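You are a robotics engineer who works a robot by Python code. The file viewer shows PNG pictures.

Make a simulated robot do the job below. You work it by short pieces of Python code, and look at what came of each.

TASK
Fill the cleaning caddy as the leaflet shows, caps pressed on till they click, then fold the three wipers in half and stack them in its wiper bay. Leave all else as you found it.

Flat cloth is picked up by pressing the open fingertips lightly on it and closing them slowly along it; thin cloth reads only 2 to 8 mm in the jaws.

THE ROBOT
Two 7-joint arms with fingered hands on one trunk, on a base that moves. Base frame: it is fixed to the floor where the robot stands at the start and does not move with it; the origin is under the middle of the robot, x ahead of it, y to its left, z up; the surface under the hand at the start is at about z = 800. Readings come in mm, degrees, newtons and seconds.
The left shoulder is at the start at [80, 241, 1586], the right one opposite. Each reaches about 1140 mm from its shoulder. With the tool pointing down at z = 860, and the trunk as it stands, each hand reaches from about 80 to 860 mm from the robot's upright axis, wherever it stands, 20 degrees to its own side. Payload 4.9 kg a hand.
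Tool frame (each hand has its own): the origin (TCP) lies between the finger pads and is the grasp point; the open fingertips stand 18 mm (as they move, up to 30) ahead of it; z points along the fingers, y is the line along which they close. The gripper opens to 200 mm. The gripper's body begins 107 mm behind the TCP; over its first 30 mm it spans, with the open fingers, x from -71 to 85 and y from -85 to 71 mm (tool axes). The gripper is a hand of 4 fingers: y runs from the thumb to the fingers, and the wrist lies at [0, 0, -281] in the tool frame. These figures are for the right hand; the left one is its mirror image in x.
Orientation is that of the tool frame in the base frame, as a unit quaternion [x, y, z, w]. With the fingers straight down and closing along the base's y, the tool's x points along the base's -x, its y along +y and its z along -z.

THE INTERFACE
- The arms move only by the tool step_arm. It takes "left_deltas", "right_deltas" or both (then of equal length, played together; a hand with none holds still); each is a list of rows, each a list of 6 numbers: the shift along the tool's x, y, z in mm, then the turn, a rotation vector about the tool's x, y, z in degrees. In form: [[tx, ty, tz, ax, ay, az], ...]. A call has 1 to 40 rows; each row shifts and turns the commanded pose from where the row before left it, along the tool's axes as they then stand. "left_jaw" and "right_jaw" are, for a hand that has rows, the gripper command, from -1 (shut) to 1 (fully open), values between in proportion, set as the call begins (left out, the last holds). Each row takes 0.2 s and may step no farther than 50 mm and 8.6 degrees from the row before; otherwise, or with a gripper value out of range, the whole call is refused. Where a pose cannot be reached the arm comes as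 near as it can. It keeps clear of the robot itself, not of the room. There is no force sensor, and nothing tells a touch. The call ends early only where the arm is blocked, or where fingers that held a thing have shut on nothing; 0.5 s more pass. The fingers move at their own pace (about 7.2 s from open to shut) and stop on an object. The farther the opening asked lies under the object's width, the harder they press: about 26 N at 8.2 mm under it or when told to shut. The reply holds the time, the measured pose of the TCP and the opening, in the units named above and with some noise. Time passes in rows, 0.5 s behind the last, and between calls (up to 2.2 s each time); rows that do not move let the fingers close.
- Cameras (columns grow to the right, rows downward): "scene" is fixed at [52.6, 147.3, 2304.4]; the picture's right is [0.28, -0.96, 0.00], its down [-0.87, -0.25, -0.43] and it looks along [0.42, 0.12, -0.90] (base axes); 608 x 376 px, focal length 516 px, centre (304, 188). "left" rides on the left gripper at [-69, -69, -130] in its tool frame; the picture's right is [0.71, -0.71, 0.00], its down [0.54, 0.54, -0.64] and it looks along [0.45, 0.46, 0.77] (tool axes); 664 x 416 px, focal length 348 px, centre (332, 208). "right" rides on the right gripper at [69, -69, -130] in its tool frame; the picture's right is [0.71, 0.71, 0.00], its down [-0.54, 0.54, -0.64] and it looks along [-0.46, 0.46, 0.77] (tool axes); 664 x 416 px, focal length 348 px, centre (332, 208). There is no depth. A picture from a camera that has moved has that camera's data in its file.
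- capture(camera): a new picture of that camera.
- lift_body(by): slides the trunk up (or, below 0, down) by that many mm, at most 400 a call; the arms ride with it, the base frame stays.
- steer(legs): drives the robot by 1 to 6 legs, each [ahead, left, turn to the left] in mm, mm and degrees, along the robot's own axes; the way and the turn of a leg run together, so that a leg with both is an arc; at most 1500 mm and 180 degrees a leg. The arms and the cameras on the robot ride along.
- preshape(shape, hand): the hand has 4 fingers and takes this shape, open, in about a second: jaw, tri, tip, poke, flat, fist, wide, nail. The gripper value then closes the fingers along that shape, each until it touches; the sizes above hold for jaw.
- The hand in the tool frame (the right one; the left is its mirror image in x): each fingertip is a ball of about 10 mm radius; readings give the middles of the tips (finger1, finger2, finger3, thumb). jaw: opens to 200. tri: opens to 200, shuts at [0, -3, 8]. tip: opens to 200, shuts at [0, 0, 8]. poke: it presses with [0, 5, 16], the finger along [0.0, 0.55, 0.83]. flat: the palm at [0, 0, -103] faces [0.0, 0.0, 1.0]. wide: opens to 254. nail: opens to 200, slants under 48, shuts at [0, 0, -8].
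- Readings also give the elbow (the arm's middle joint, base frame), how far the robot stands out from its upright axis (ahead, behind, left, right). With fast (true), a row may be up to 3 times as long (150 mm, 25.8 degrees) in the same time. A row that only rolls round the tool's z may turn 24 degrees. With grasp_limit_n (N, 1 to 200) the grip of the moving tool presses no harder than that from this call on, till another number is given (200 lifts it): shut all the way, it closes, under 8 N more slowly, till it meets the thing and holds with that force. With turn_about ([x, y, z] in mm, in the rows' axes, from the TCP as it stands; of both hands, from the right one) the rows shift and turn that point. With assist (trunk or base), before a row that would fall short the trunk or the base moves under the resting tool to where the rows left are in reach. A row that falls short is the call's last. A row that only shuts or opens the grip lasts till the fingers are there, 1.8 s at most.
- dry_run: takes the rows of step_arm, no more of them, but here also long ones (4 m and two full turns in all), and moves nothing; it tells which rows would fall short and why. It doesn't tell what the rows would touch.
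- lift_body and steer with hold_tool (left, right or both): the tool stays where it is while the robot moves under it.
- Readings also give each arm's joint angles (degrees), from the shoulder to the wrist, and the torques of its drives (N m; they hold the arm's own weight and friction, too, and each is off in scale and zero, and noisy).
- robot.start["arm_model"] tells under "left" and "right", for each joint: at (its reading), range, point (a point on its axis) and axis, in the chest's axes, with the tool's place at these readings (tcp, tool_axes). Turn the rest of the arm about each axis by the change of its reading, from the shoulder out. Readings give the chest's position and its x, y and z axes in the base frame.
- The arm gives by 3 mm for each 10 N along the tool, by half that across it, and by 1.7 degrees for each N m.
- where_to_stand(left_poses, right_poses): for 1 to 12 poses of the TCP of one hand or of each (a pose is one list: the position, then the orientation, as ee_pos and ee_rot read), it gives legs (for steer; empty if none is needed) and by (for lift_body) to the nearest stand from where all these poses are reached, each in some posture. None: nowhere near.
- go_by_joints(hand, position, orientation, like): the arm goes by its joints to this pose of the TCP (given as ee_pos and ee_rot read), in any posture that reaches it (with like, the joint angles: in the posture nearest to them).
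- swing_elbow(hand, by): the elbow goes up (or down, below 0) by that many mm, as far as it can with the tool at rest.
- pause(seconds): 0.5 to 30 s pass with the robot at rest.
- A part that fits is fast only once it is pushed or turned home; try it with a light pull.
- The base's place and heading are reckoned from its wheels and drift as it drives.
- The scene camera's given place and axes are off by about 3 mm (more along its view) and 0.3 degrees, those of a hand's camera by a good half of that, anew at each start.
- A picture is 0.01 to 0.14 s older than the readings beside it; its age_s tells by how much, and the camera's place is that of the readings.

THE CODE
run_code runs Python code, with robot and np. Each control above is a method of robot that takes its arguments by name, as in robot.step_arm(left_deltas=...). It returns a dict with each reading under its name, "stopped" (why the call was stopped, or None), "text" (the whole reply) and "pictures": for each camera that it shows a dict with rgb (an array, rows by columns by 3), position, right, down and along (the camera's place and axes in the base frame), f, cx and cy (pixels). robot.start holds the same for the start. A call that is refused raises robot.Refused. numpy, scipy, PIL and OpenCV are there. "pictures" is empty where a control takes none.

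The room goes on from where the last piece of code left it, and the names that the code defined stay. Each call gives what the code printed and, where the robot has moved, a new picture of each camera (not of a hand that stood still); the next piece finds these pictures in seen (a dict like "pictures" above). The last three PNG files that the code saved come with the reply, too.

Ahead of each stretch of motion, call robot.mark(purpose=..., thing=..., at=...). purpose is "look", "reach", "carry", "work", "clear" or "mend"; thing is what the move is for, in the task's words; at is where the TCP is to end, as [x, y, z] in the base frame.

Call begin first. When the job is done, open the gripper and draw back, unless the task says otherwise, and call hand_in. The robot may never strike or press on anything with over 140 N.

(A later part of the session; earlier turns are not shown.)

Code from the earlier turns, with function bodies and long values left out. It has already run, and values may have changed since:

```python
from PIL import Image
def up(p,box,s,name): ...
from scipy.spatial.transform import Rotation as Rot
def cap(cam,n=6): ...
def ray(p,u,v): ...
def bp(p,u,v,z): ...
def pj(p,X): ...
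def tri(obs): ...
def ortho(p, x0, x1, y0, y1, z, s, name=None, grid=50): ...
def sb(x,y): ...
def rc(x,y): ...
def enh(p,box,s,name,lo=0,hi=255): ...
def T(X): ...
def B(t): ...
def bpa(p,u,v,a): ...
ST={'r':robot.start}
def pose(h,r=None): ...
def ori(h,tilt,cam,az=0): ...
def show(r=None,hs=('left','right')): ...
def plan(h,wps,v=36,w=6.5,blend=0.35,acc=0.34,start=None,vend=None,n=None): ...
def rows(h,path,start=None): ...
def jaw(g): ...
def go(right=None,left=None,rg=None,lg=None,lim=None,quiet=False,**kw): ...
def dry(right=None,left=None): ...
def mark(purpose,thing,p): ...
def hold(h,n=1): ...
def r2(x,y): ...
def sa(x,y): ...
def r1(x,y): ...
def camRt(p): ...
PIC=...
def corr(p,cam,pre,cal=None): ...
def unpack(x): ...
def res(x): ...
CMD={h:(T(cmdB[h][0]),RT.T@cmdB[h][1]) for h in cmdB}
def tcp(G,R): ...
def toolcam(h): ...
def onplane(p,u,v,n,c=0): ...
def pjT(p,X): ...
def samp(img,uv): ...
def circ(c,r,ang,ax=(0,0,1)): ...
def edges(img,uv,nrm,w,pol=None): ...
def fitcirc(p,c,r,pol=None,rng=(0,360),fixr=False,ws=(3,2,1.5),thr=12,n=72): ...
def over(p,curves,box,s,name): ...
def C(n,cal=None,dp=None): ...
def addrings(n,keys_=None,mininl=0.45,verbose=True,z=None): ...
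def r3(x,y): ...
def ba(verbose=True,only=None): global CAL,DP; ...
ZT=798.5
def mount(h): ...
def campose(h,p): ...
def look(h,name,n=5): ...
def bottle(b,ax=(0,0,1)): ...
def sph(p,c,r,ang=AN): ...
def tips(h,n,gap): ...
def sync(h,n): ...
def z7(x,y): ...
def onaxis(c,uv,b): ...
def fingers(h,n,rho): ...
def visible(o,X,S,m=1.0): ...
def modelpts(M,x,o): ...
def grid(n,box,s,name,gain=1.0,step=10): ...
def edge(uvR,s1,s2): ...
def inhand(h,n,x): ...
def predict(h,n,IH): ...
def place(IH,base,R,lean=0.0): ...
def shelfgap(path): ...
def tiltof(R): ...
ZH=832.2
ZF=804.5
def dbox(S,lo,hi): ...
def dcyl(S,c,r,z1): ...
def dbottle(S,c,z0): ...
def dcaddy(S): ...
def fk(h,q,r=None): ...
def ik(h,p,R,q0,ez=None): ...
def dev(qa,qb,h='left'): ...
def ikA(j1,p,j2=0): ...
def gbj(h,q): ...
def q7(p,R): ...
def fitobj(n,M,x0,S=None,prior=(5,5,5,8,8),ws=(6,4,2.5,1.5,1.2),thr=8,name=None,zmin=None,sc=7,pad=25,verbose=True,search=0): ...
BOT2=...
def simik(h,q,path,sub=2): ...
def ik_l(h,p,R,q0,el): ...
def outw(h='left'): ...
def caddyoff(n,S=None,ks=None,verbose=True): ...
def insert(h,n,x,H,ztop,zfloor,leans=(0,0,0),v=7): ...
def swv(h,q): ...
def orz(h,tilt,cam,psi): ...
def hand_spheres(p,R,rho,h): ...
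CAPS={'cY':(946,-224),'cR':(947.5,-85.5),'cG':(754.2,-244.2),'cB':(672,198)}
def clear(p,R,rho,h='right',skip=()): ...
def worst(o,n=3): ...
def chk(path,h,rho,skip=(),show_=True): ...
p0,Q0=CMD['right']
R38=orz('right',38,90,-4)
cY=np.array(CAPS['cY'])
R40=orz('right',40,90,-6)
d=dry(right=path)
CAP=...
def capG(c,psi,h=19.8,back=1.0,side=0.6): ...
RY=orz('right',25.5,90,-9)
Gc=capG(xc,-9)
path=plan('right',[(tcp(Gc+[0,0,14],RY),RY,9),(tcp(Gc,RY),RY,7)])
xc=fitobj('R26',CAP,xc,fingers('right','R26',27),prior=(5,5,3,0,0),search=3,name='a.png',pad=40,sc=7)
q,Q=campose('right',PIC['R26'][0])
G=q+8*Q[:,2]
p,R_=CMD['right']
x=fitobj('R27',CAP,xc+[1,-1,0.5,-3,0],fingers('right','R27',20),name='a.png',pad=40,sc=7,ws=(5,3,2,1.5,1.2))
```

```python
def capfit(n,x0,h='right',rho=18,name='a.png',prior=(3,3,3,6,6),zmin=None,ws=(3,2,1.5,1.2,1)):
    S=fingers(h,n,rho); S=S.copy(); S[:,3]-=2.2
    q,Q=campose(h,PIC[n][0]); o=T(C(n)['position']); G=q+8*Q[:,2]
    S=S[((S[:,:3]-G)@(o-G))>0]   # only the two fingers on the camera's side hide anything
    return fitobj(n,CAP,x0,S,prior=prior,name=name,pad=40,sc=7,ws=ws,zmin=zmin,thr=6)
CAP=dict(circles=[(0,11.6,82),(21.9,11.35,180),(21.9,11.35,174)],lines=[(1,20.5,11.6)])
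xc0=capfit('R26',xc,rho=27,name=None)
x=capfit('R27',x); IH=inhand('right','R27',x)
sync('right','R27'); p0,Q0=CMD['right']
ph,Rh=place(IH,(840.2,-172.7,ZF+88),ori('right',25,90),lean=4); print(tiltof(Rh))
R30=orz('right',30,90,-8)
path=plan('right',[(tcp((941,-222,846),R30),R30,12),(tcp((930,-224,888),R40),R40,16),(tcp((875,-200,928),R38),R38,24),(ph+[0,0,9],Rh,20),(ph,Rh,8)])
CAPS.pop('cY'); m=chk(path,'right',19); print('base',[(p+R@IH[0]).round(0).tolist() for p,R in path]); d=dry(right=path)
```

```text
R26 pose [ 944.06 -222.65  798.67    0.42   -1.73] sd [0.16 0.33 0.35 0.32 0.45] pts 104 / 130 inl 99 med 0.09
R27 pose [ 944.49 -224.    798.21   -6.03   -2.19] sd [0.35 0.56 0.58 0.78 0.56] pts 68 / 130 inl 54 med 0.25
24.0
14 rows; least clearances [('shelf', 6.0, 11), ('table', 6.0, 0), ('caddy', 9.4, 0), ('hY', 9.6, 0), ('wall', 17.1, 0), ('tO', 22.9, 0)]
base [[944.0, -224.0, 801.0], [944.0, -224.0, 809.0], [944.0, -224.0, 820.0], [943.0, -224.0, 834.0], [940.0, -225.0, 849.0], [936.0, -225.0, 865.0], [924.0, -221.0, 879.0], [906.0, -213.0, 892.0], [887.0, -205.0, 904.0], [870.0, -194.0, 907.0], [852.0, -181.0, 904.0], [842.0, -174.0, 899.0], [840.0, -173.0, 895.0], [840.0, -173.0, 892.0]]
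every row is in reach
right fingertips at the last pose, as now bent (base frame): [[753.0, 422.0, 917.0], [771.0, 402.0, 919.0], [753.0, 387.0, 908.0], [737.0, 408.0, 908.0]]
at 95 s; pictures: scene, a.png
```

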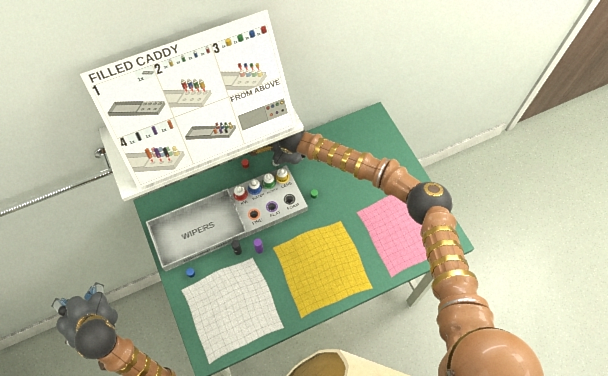

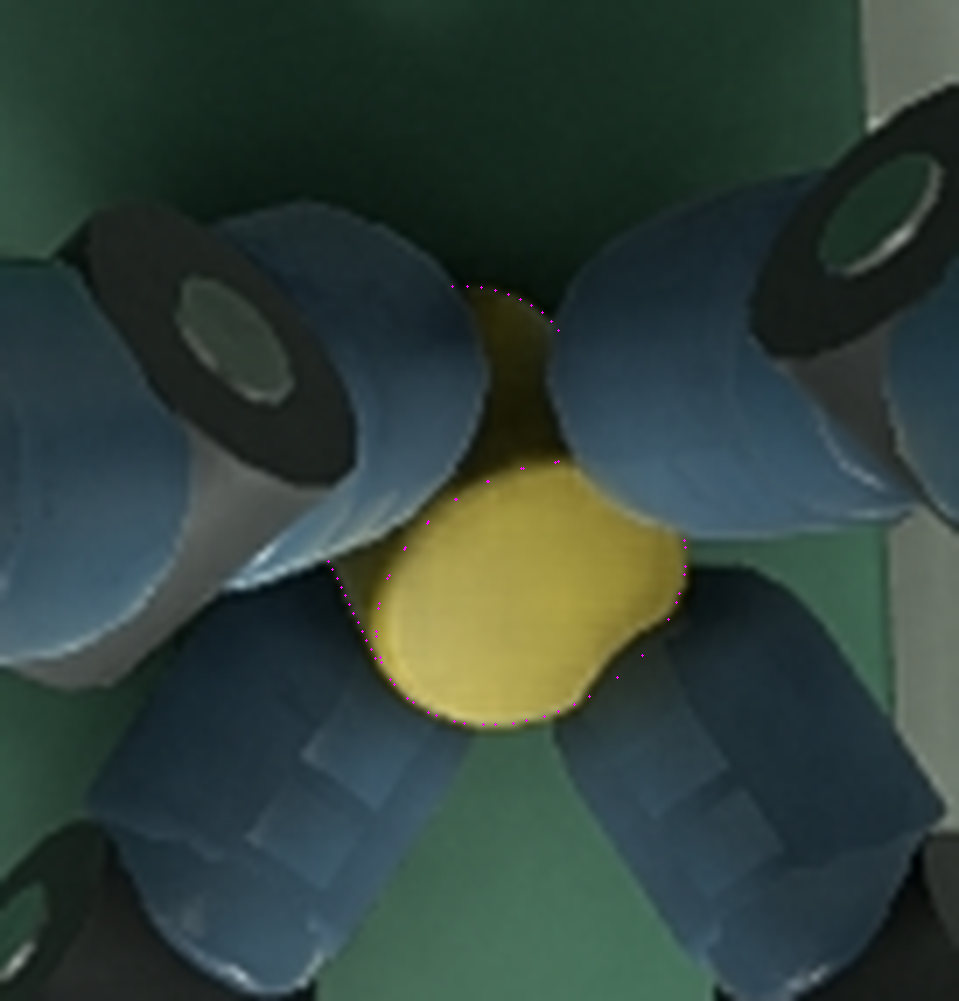

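```python
x[4]+=1.7; IH=inhand('right','R27',x)
ph,Rh=place(IH,(840.2,-172.7,ZF+87),ori('right',25,90),lean=6.5); print(tiltof(Rh))
path=plan('right',[(tcp((941,-222,846),R30),R30,12),(tcp((930,-224,888),R40),R40,16),(tcp((875,-200,926),R38),R38,24),(ph+[0,0,8],ori('right',29,90),20),(ph,Rh,8)])
m=chk(path,'right',19); d=dry(right=path)
if 'every row' in d['text'] and m['shelf']>11:
    mark('carry','yellow cap',ph); go(right=path)
    c=look('right','R28'); x=capfit('R28',predict('right','R28',IH)); print('pred',predict('right','R28',IH).round(2))
    xb=fitobj('R28',BOT2,(840.2,-172.7,ZF,0,0),fingers('right','R28',19),prior=(2,2,0.5,1.5,1.5),zmin=ZH+1,ws=(3,2,1.5,1.2),name='b.png',pad=40)
    xg=fitobj('R28',BOT2,(840.0,-124.7,ZF,0,0),fingers('right','R28',19),prior=(2,2,2,1.5,1.5),zmin=ZH+1,ws=(3,2,1.5,1.2))
```

```text
26.1
14 rows; least clearances [('table', 6.0, 0), ('caddy', 9.4, 0), ('hY', 9.6, 0), ('shelf', 16.0, 4), ('wall', 17.1, 0), ('tO', 22.9, 0)]
every row is in reach
right fingertips at the last pose, as now bent (base frame): [[752.0, 421.0, 917.0], [771.0, 401.0, 918.0], [752.0, 386.0, 907.0], [737.0, 407.0, 907.0]]
clock 97.9 stopped None chest z 1306.1
right: p [ 834.  -171.4  918.8] zax [ 0.436 -0.022 -0.9  ] gap 19.9 wrist [ 711. -165. 1172.] elbow [ 438. -482. 1185.] q [39.0, 74.3, -91.0, 94.4, 51.7, -76.7, 102.4] | err [-0.6 -0.9  1.2] rot [-0.1  0.2  0.2]
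R28 cam-derived err [-0.3  0.5  0.3] [-0.14  0.2   0.36]
R28 pose [ 840.1  -172.12  892.37   -8.03   -0.69] sd [0.38 0.45 0.53 0.69 0.45] pts 64 / 130 inl 53 med 0.18
pred [ 839.85 -172.26  891.8    -6.3     0.1 ]
R28 pose [ 840.37 -172.27  804.54   -0.08   -0.13] sd [0.84 0.99 0.5  0.81 0.85] pts 31 / 206 inl 28 med 0.16
R28 pose [ 840.62 -126.31  802.54   -0.42   -0.75] sd [0.55 0.48 1.2  0.69 0.64] pts 102 / 206 inl 73 med 0.21
at 98 s; pictures: scene, right, a.png, b.png
```

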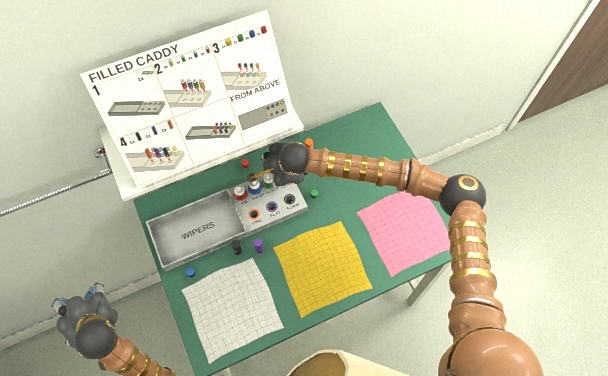

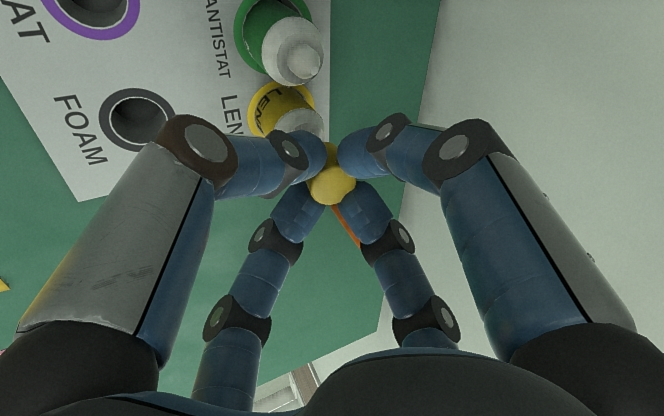

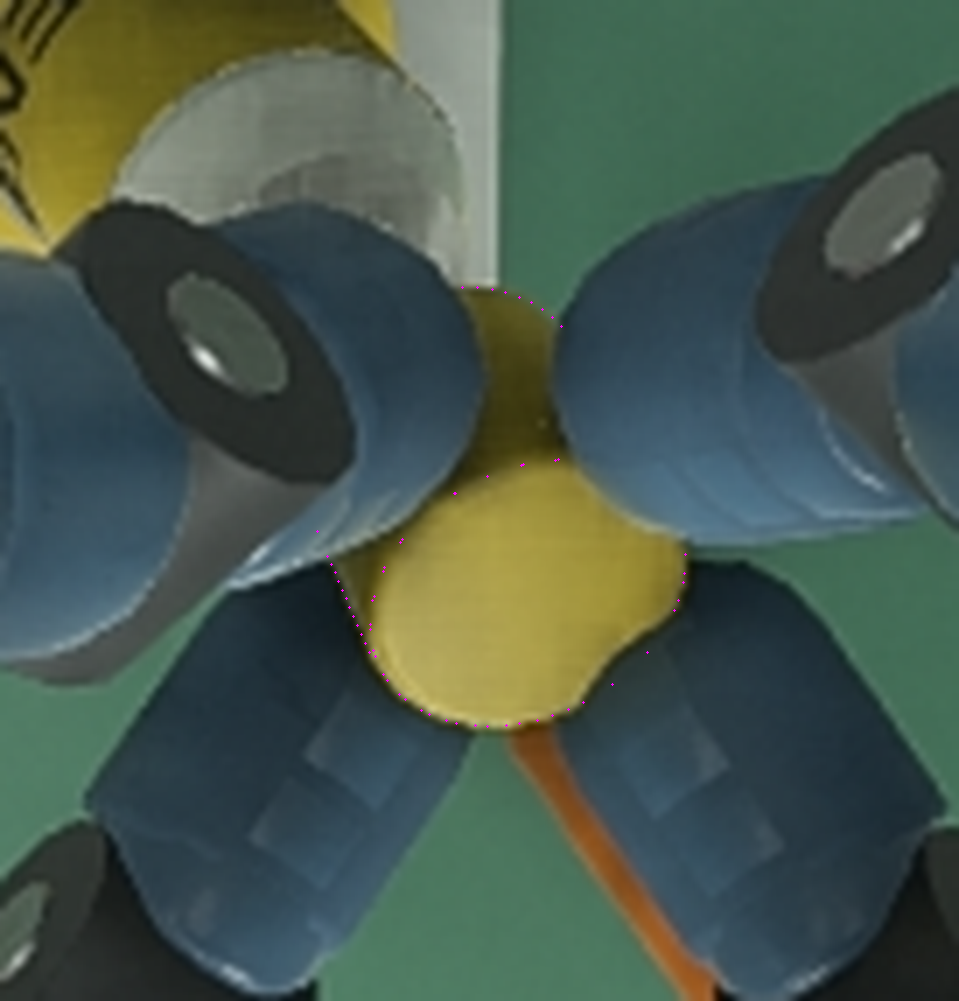

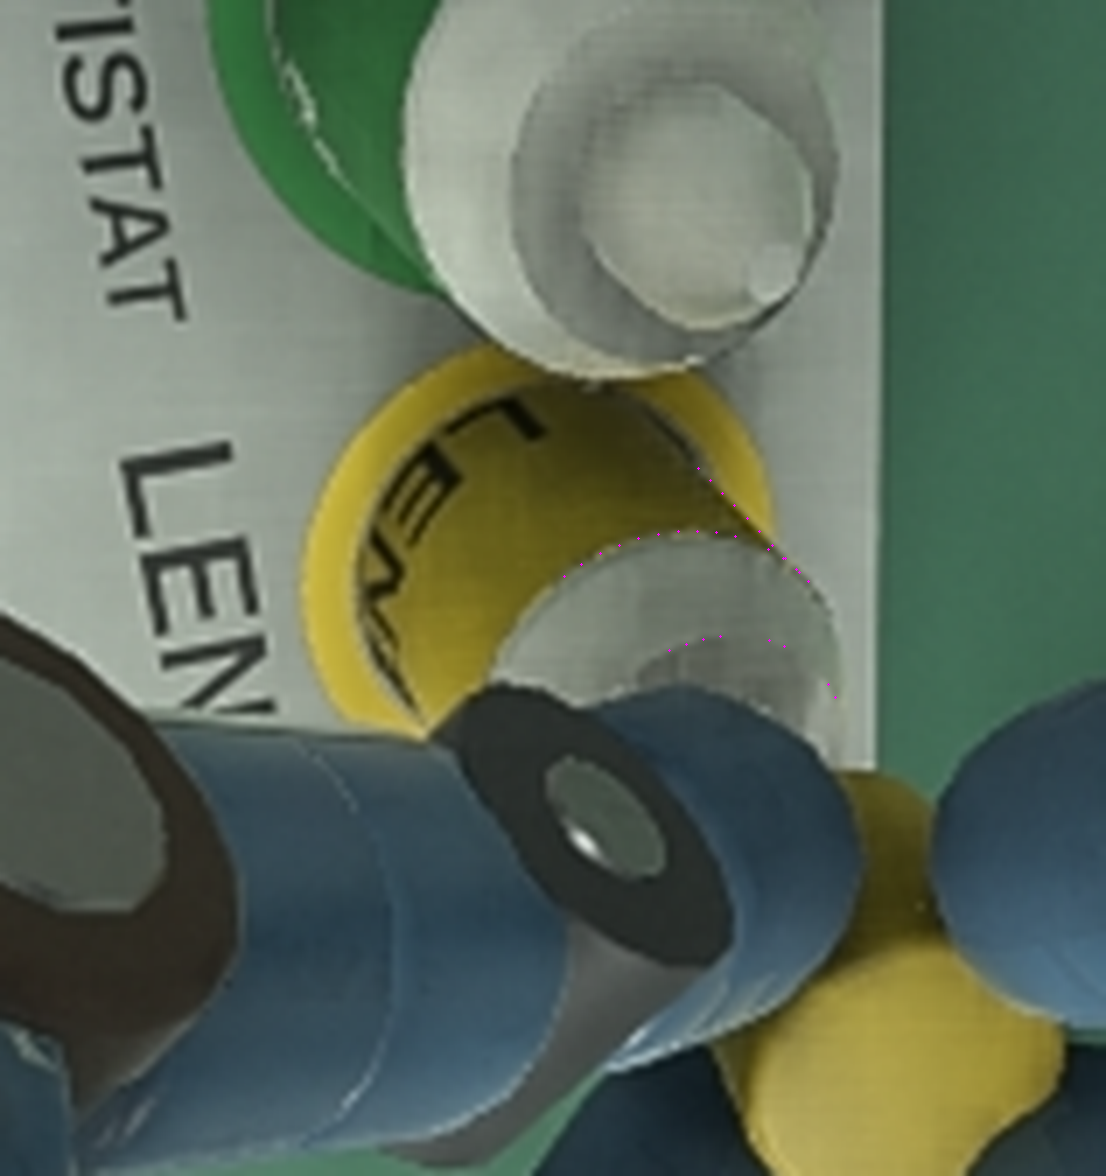

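```python
sync('right','R28'); x[4]+=0.7; x[3]=-7.5; IH=inhand('right','R28',x); R_=CMD['right'][1]; ZS=ZF+66.4
w1=place(IH,(840.4,-172.4,ZS+13),R_,5.5); w2=place(IH,(839.9,-172.4,ZS+6),R_,4.2); w3=place(IH,(839.6,-172.4,ZS),R_,3.8)
path=plan('right',[(*w1,4),(*w2,3),(*w3,2.5)]); print(shelfgap(path),tiltof(w3[1]))
mark('work','yellow cap',w3[0]); go(right=path); print(ST['r']['right_joint torques'],ST['r']['right_fingertips'])
c=look('right','R29'); x=capfit('R29',predict('right','R29',IH)); print('pred',predict('right','R29',IH).round(2))
```

```text
[16. 14. 12. 10. 10. 10. 11. 11. 11.] 22.2
clock 100.1 stopped None chest z 1306.6
right: p [ 835.6 -171.8  899.5] zax [ 0.382 -0.015 -0.924] gap 20.0 wrist [ 728. -167. 1159.] elbow [ 444. -472. 1181.] q [37.6, 73.8, -91.2, 90.4, 54.7, -76.3, 100.0] | err [ 0.  -1.4  2.7] rot [ 0.4 -0.3 -0.2]
[0.12, 28.76, 14.08, 2.53, 0.16, -0.52, -0.11] [[18.8, -0.3, 6.9], [-0.2, 18.5, 6.4], [-18.3, 0.3, 7.1], [-0.3, -16.1, 7.1]]
R29 cam-derived err [ 0.4 -0.1  1.7] [ 0.35 -0.3  -0.08]
R29 pose [ 839.77 -170.59  874.07   -3.98   -2.59] sd [0.45 0.7  0.73 0.8  0.61] pts 63 / 130 inl 50 med 0.24
pred [ 840.17 -172.37  872.56   -4.1    -0.34]
at 100 s; pictures: scene, right, a.png
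```

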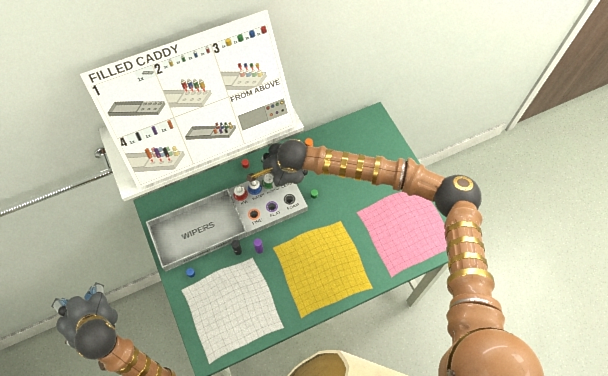

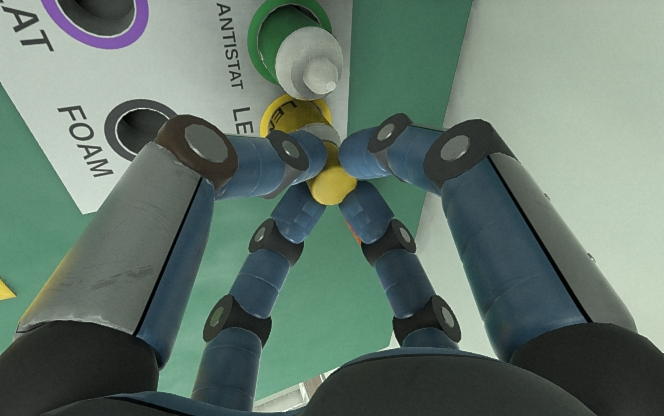

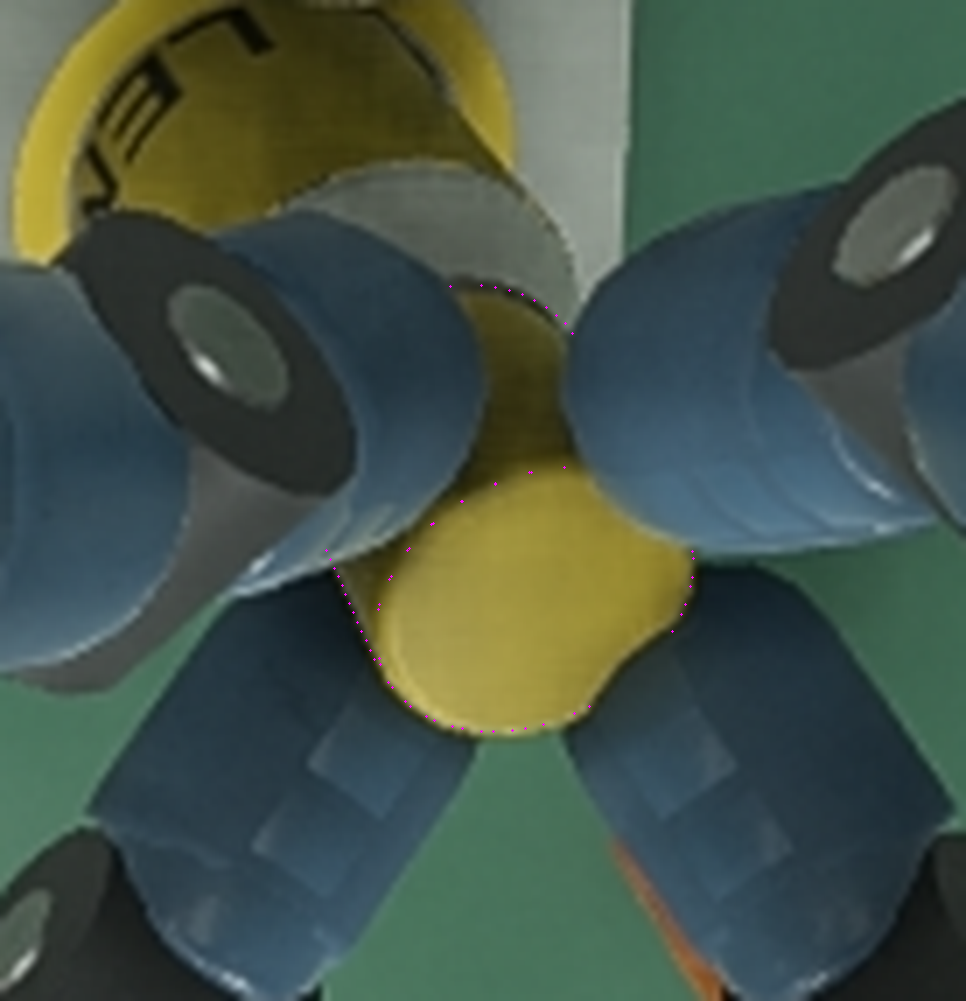

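```python
def press(h,dz,n=3,fw=0.19,**kw):
    p,R_=CMD[h]; return go(**{h:[(p+np.array([fw*dz,0,-dz])*(i+1)/n,R_) for i in range(n)]},quiet=True,**kw)
def state(h,nm):
    p=cap(h,4); PIC[nm]=(p,h,False); q,Q=campose(h,p); r=ST['r']
    print(nm,'tcp',q.round(1),'give',(q-CMD[h][0]).round(1),'rot',np.degrees(Rot.from_matrix(Q@CMD[h][1].T).as_rotvec()).round(1),'gap',r[h+'_finger_gap'],'tq',r[h+'_joint torques'][:4],'stop',r['stopped'])
    return q
def strip(ns,name,box=(270,95,400,225),s=4):
    Image.fromarray(np.hstack([np.array(up(PIC[n][0],box,s,name)) for n in ns])).save(name)
press('right',5,rg=0,lim=200); state('right','R30')
strip(['R29','R30'],'a.png',s=6)
x=capfit('R30',predict('right','R30',IH),name=None); print('pred',predict('right','R30',IH).round(2))
```

```text
R30 tcp [ 836.2 -170.6  897. ] give [-0.2 -0.3  5.3] rot [ 0.3 -0.4 -0.1] gap 20.4 tq [1.2, 24.71, 10.77, 1.24] stop None
R30 pose [ 840.46 -171.28  873.25   -4.19   -1.66] sd [0.43 0.61 0.62 0.83 0.58] pts 66 / 130 inl 49 med 0.23
pred [ 840.52 -172.52  871.19   -4.23   -0.34]
at 101 s; pictures: scene, a.png
```

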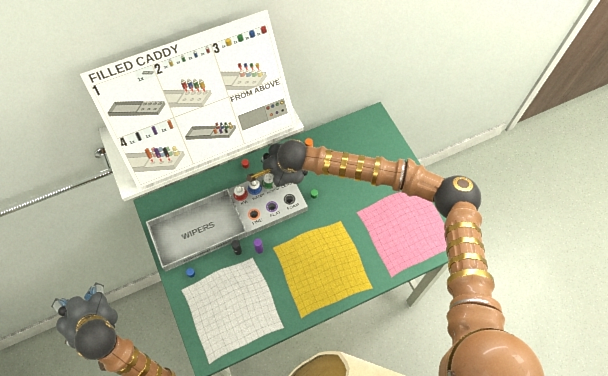

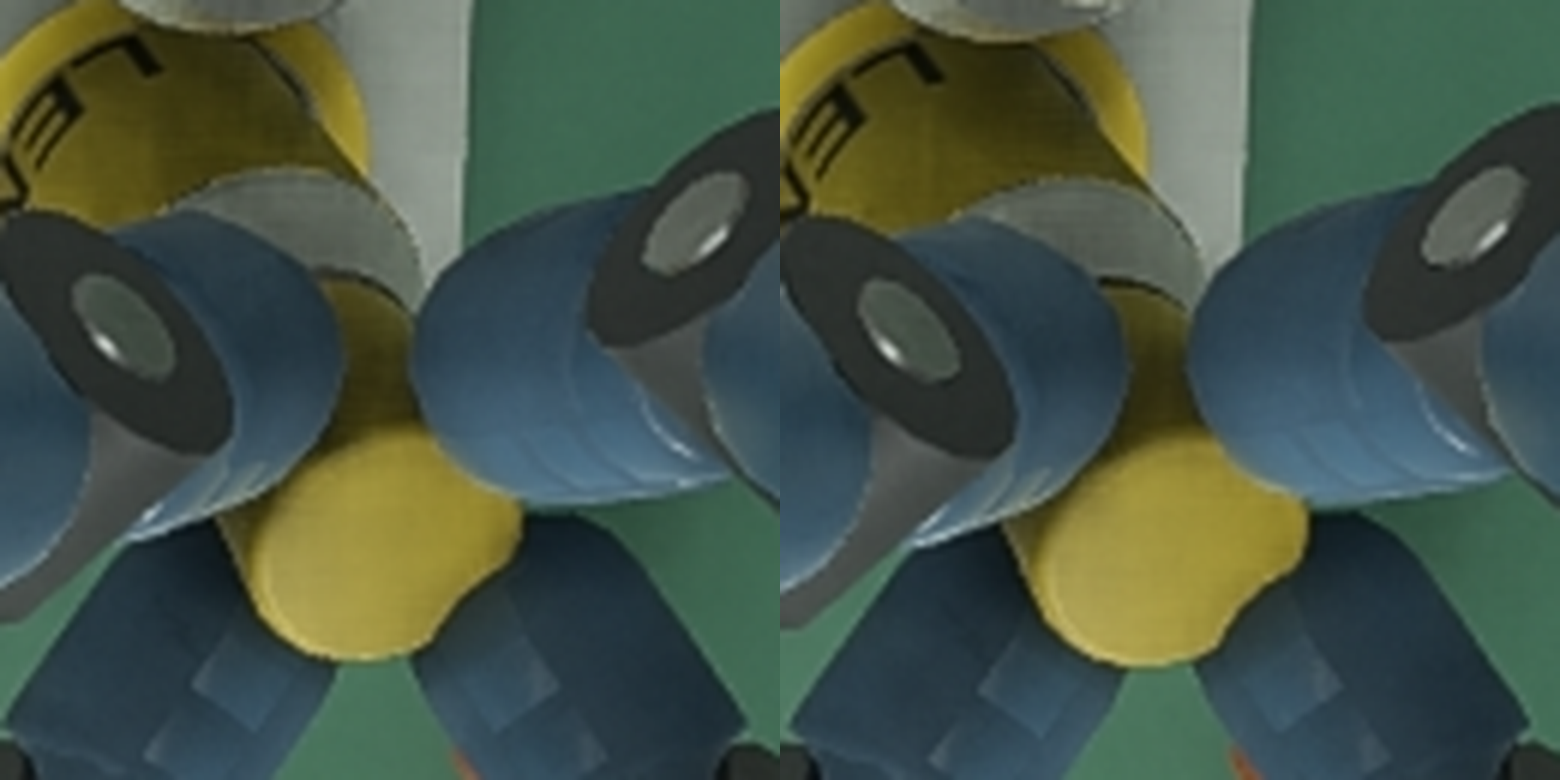

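```python
press('right',6); state('right','R31')
strip(['R30','R31'],'a.png',s=6)
x=capfit('R31',x,name=None); print('pred',predict('right','R31',IH).round(2))
```

```text
R31 tcp [ 836.8 -170.   895. ] give [-0.8  0.3  9.2] rot [ 0.4 -0.4 -0.1] gap 21.1 tq [-0.43, 21.32, 7.15, -0.55] stop None
R31 pose [ 840.99 -172.01  871.62   -0.92   -1.46] sd [0.37 0.58 0.62 0.63 0.49] pts 63 / 130 inl 55 med 0.14
pred [ 841.02 -171.91  869.15   -4.17   -0.39]
at 102 s; pictures: scene, a.png
```

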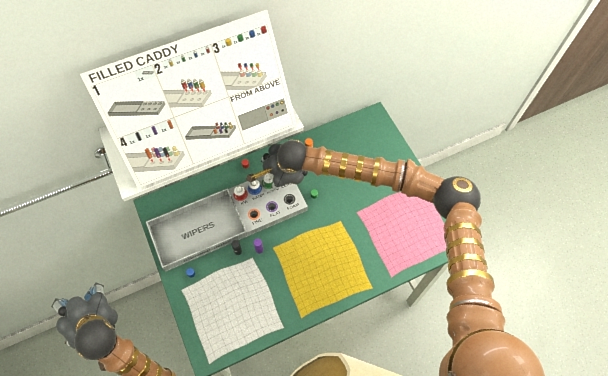

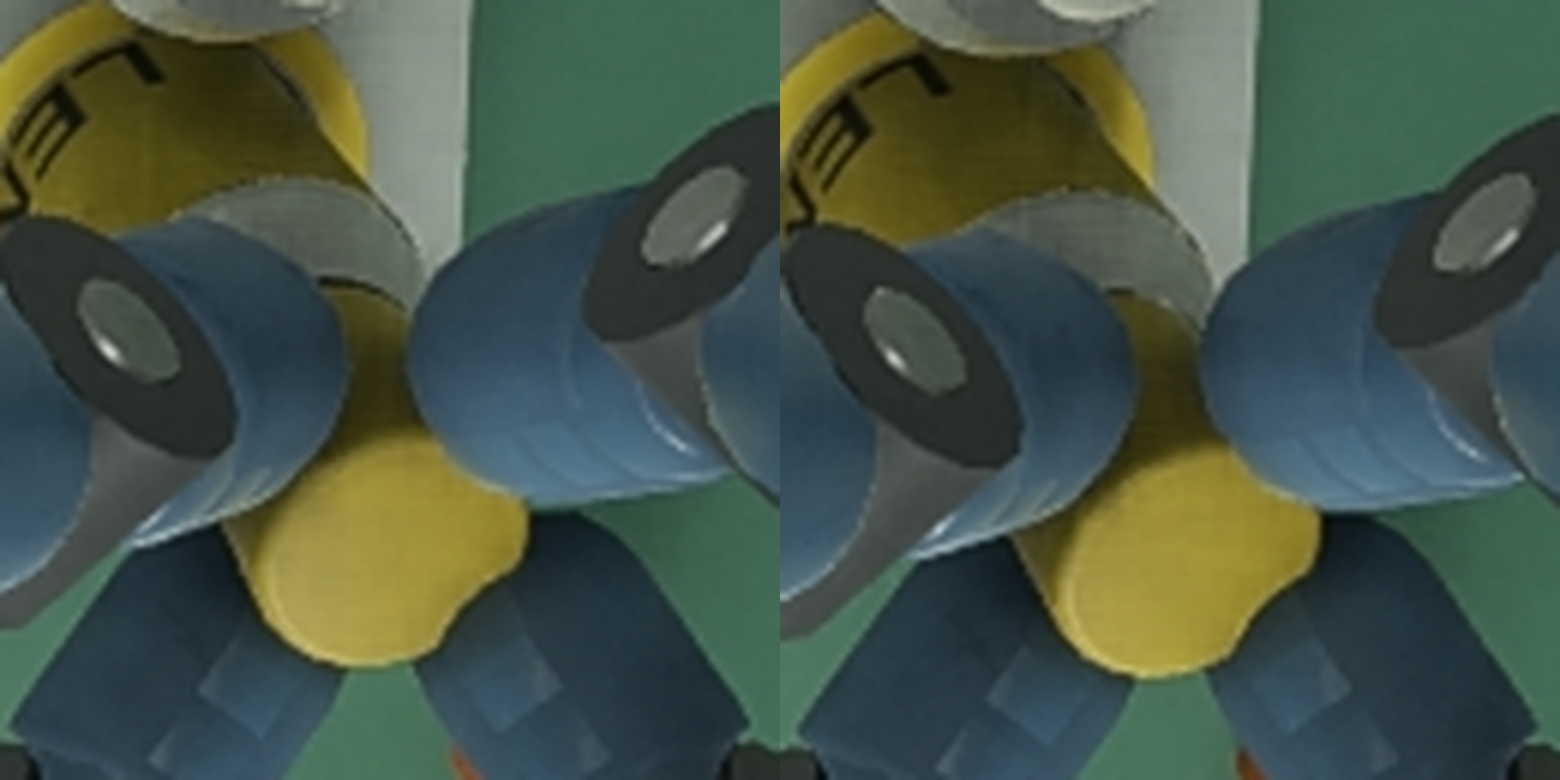

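```python
press('right',4); state('right','R32'); x=capfit('R32',x,name=None)
q,Q=campose('right',PIC['R32'][0]); p,R_=CMD['right']
tgt=np.array([836.3,-170.3,902.0])
go(right=plan('right',[(tgt,R_,5)]),quiet=True); state('right','R33'); x2=capfit('R33',x+[0,0,5,0,0],name=None)
strip(['R31','R32','R33'],'a.png',box=(250,85,400,225),s=4)
```

```text
R32 tcp [ 837.1 -169.9  894.5] give [-1.2  0.5 12.7] rot [ 0.4 -0.4 -0.1] gap 21.3 tq [0.06, 18.45, 4.94, -1.82] stop None
R32 pose [ 841.05 -171.47  872.07   -0.25   -2.05] sd [0.44 0.7  0.68 0.73 0.59] pts 68 / 130 inl 50 med 0.21
R33 tcp [ 836.3 -170.7  901.8] give [-0.  -0.4 -0.2] rot [ 0.3 -0.1 -0. ] gap 20.3 tq [0.84, 32.17, 17.27, 2.89] stop None
R33 pose [ 840.16 -171.25  878.18   -2.35   -1.56] sd [0.35 0.42 0.54 0.68 0.46] pts 67 / 130 inl 52 med 0.18
at 104 s; pictures: scene, right, a.png
```

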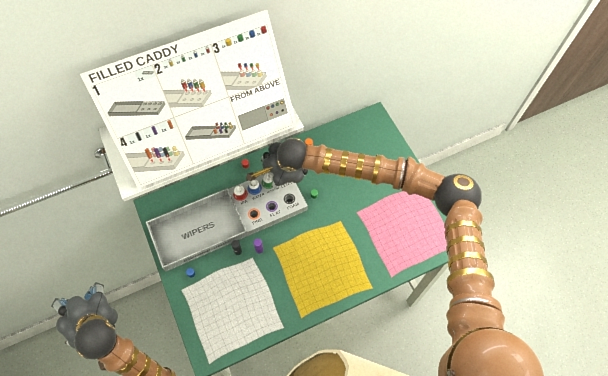

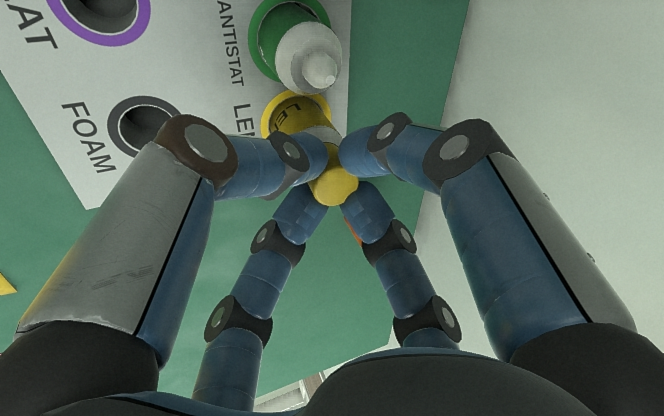

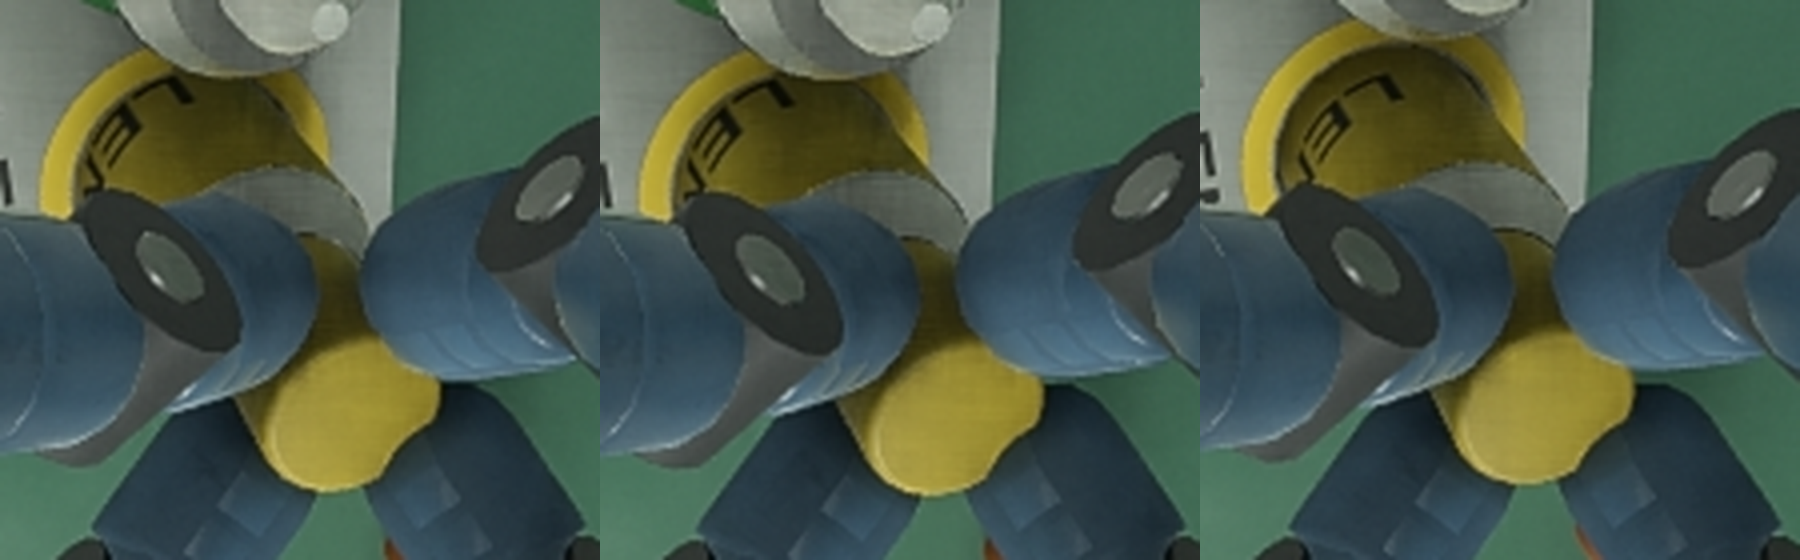

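```python
CAPPED={'hY'}
p,R_=CMD['right']
mark('work','yellow cap',(836.6,-170.3,895.3)); go(right=plan('right',[((836.6,-170.3,895.3),R_,3)]),quiet=True); state('right','R34')
p0,Q0=CMD['right']; cG=np.array(CAPS['cG'])
RG=orz('right',27,90,90)
path=plan('right',[(p0+[-3,0,16],ori('right',25,90),8),(p0+[-14,-4,34],ori('right',28,90),16),(tcp((775,-240,905),orz('right',27,90,55)),orz('right',27,90,55)),(tcp((cG[0],cG[1]-2,850),RG),RG,20)],w=7.5)
m=chk(path,'right',27); d=dry(right=path)
if 'every row' in d['text']:
    mark('clear','yellow cap',p0+[-14,-4,34]); go(right=hold('right',2),rg=34,quiet=True); state('right','R35')
    mark('reach','green cap',path[-1][0]); go(right=path)
    c=look('right','R36'); xc=fitobj('R36',CAP,(*cG,ZT,0,0),fingers('right','R36',27),prior=(5,5,0,0,0),search=5,name='a.png',pad=40,sc=7)
    strip(['R34','R35'],'b.png',box=(250,85,400,225),s=5)
```

```text
R34 tcp [ 836.6 -170.9  896.5] give [-0.  -0.6  1.2] rot [ 0.3 -0.2 -0.1] gap 19.8 tq [0.11, 29.53, 15.12, 2.25] stop None
18 rows; least clearances [('hY', 2.7, 0), ('shelf', 12.0, 0), ('hG', 13.5, 0), ('cG', 15.6, 17), ('caddy', 27.2, 17), ('table', 32.8, 17)]
every row is in reach
right fingertips at the last pose, as now bent (base frame): [[720.0, 294.0, 856.0], [740.0, 312.0, 857.0], [755.0, 294.0, 846.0], [735.0, 278.0, 846.0]]
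R35 tcp [ 836.9 -170.8  894.8] give [ 0.3 -0.5 -0.5] rot [ 0.3 -0.3 -0.1] gap 34.5 tq [0.95, 31.68, 16.28, 2.55] stop None
clock 111.3 stopped None chest z 1305.4
right: p [ 753.8 -251.4  857.4] zax [ 0.004  0.455 -0.891] gap 35.2 wrist [ 753. -379. 1108.] elbow [ 375. -550. 1167.] q [51.5, 72.3, -93.5, 80.6, 97.3, -70.8, -20.3] | err [-0.4 -1.6  0.3] rot [ 0.  -0.3 -0. ]
R36 cam-derived err [-0.2 -0.  -0.6] [ 0.07 -0.29  0.03]
R36 pose [ 753.72 -242.76  798.5     0.      0.  ] sd [0.08 0.1 ] pts 54 / 130 inl 46 med 0.15
at 111 s; pictures: scene, right, a.png, b.png
```

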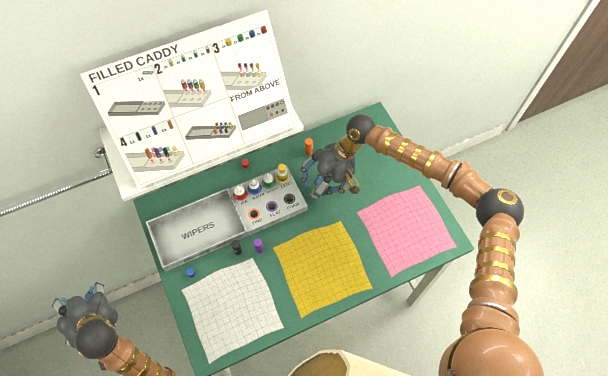

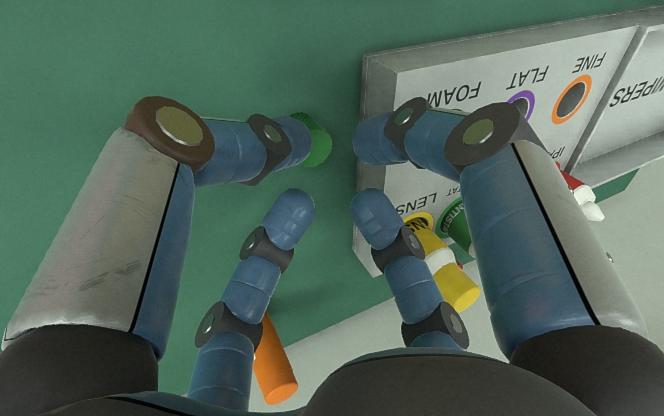

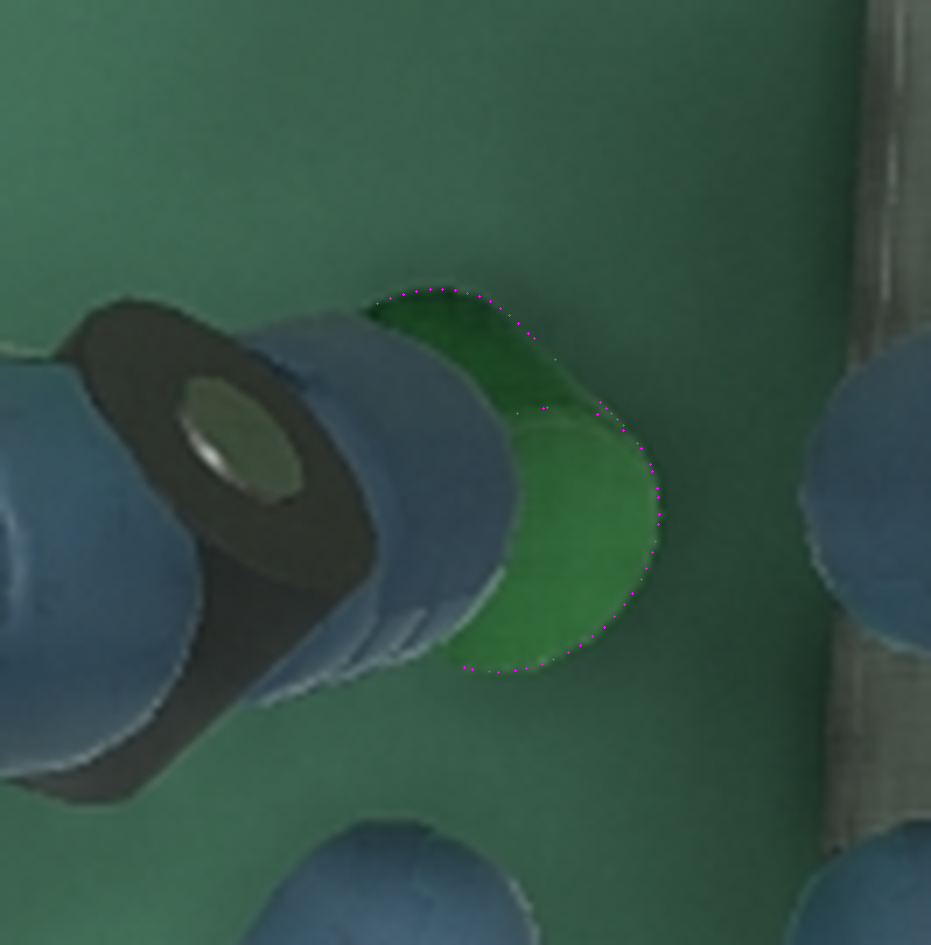

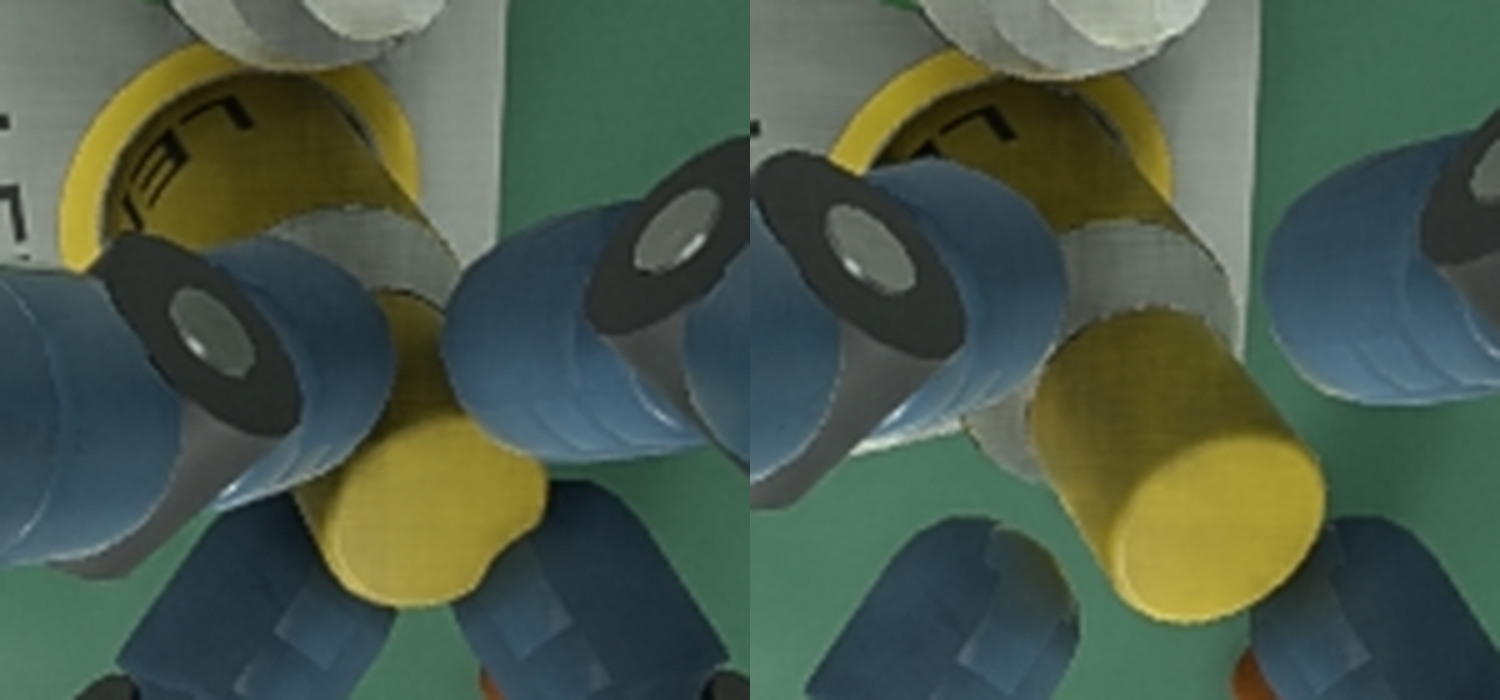

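```python
def pickcap(k,n0,xc,psi,th,thing,hh=19.8,lim=10):
    sync('right',n0); CAPS[k]=tuple(xc[:2]); R_=orz('right',th,90,psi); Gc=capG(xc,psi,hh+0.4)
    path=plan('right',[(tcp(Gc+[0,0,14],R_),R_,9),(tcp(Gc,R_),R_,7)]); chk(path,'right',27)
    mark('reach',thing,path[-1][0]); go(right=path,rg=34)
    n=n0+'b'; look('right',n); xc=fitobj(n,CAP,xc,fingers('right',n,27),prior=(5,5,0,0,0),search=3)
    q,Q=campose('right',PIC[n][0]); G=q+8*Q[:,2]; dl=capG(xc,psi,hh-0.8)-G; print('G',G,'corr',dl)
    if np.abs(dl).max()>3: return None,None
    p,R_=CMD['right']; go(right=[(p+dl,R_)]*4,rg=0,lim=lim)
    n=n0+'c'; look('right',n); v=Rot.from_euler('z',psi,degrees=True).apply([1,0,0]); u=Rot.from_euler('z',psi,degrees=True).apply([0,1,0])
    x=capfit(n,xc+np.array([*(0.5*v-0.8*u)[:2],0,*(-4*v-1.5*u)[:2]])); x[3:]+=1.5*u[:2]; CAPS.pop(k)
    return n,x
n,x=pickcap('cG','R36',xc,90,27,'green cap'); print(x); IH=inhand('right',n,x)
```

```text
6 rows; least clearances [('table', 1.5, 5), ('cG', 4.2, 3), ('caddy', 11.2, 5), ('hY', 40.5, 5), ('tO', 80.3, 1), ('hG', 80.8, 5)]
clock 112.9 stopped None chest z 1305.4
right: p [ 752.5 -249.7  827.3] zax [ 0.004  0.453 -0.891] gap 34.5 wrist [ 751. -377. 1078.] elbow [ 373. -542. 1150.] q [51.0, 70.0, -94.2, 78.7, 95.6, -69.7, -21.5] | err [-0.7 -2.3  1.5] rot [-0.  -0.1 -0.2]
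R36b cam-derived err [-0.5 -0.7  0.5] [-0.02 -0.18 -0.12]
R36b pose [ 753.98 -242.82  798.5     0.      0.  ] sd [0.09 0.06] pts 106 / 130 inl 81 med 0.27
G [ 752.68616355 -244.46022559  819.2284745 ] corr [ 0.69739776  0.63898512 -1.7284745 ]
clock 114.2 stopped None chest z 1305.4
right: p [ 753.5 -248.3  825.5] zax [ 0.005  0.455 -0.891] gap 18.5 wrist [ 752. -376. 1076.] elbow [ 374. -542. 1148.] q [50.8, 69.8, -94.1, 78.5, 95.5, -69.6, -21.6] | err [-0.3 -1.5  1.4] rot [ 0.  -0.2 -0.1]
R36c cam-derived err [-0.1  0.1  0.4] [ 0.03 -0.24 -0.09]
R36c pose [ 756.11 -240.92  798.13   -5.64   -3.59] sd [0.83 0.62 0.84 0.76 0.86] pts 60 / 130 inl 42 med 0.3
[ 756.11223483 -240.92159006  798.12685857   -7.141121     -3.59319288]
at 114 s; pictures: scene, right, a.png
```

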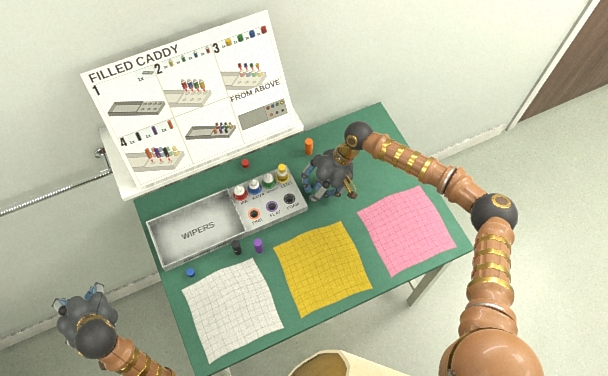

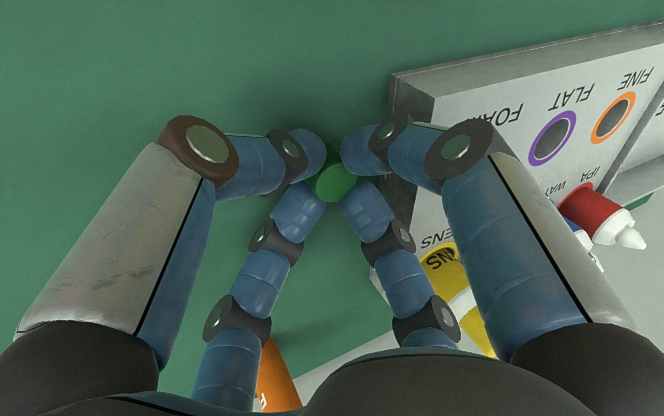

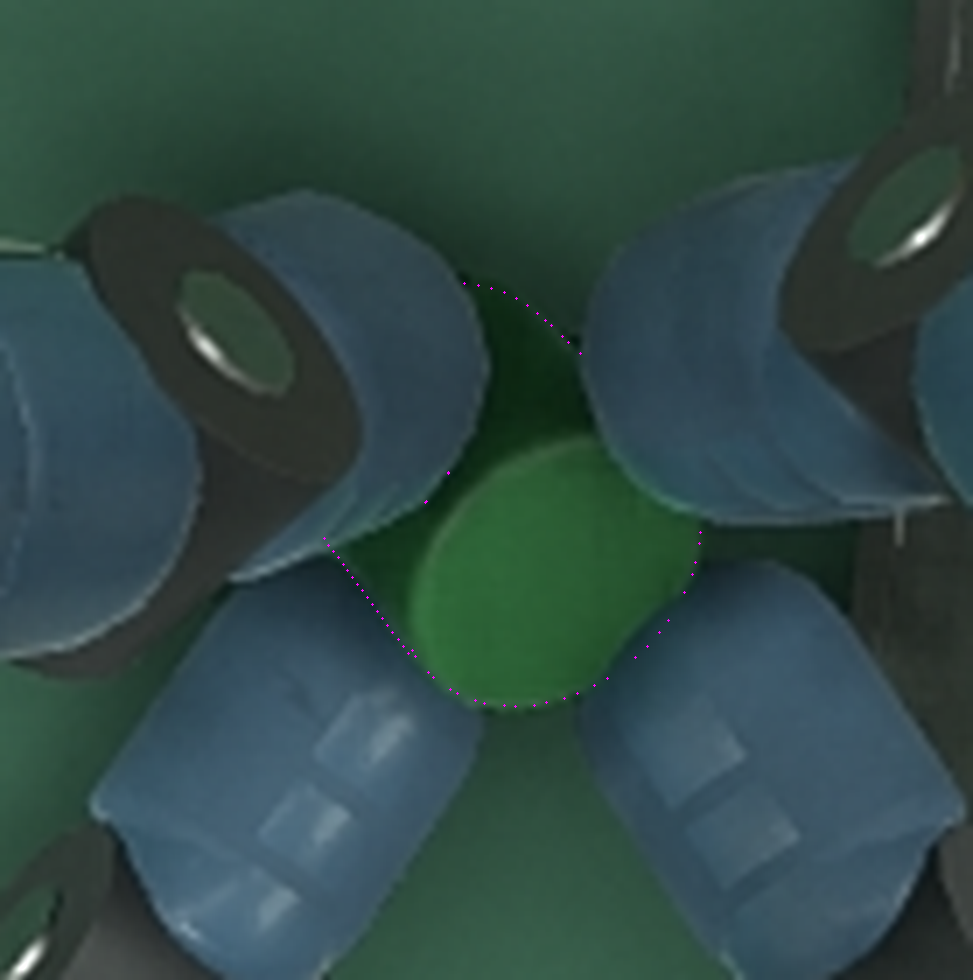

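```python
xc=fitobj('R36b',CAP,(754,-242.8,ZT,0,0),fingers('right','R36b',27),prior=(3,3,3,3,3),ws=(2,1.5,1),thr=5,name='b.png',pad=40,sc=7)
for d0 in ([0,0,0,0,0],[0,1,0,0,-1],[0.5,1,0,0,0]):
    x=capfit('R36c',xc+d0,ws=(1.8,1.4,1.2,1),prior=(2,2,1.5,3,3))
```

```text
R36b pose [ 755.86 -241.84  796.48   -0.5    -0.09] sd [0.49 0.31 0.49 0.44 0.38] pts 102 / 130 inl 86 med 0.16
R36c pose [ 756.14 -240.82  796.61    0.4    -0.56] sd [0.66 0.46 0.66 0.56 0.58] pts 71 / 130 inl 61 med 0.18
R36c pose [ 756.38 -240.66  796.38    0.31   -0.69] sd [0.66 0.44 0.65 0.55 0.55] pts 72 / 130 inl 61 med 0.18
R36c pose [ 756.46 -240.63  796.3     0.27   -0.68] sd [0.65 0.43 0.65 0.55 0.55] pts 72 / 130 inl 60 med 0.17
at 114 s; pictures: b.png, a.png
```

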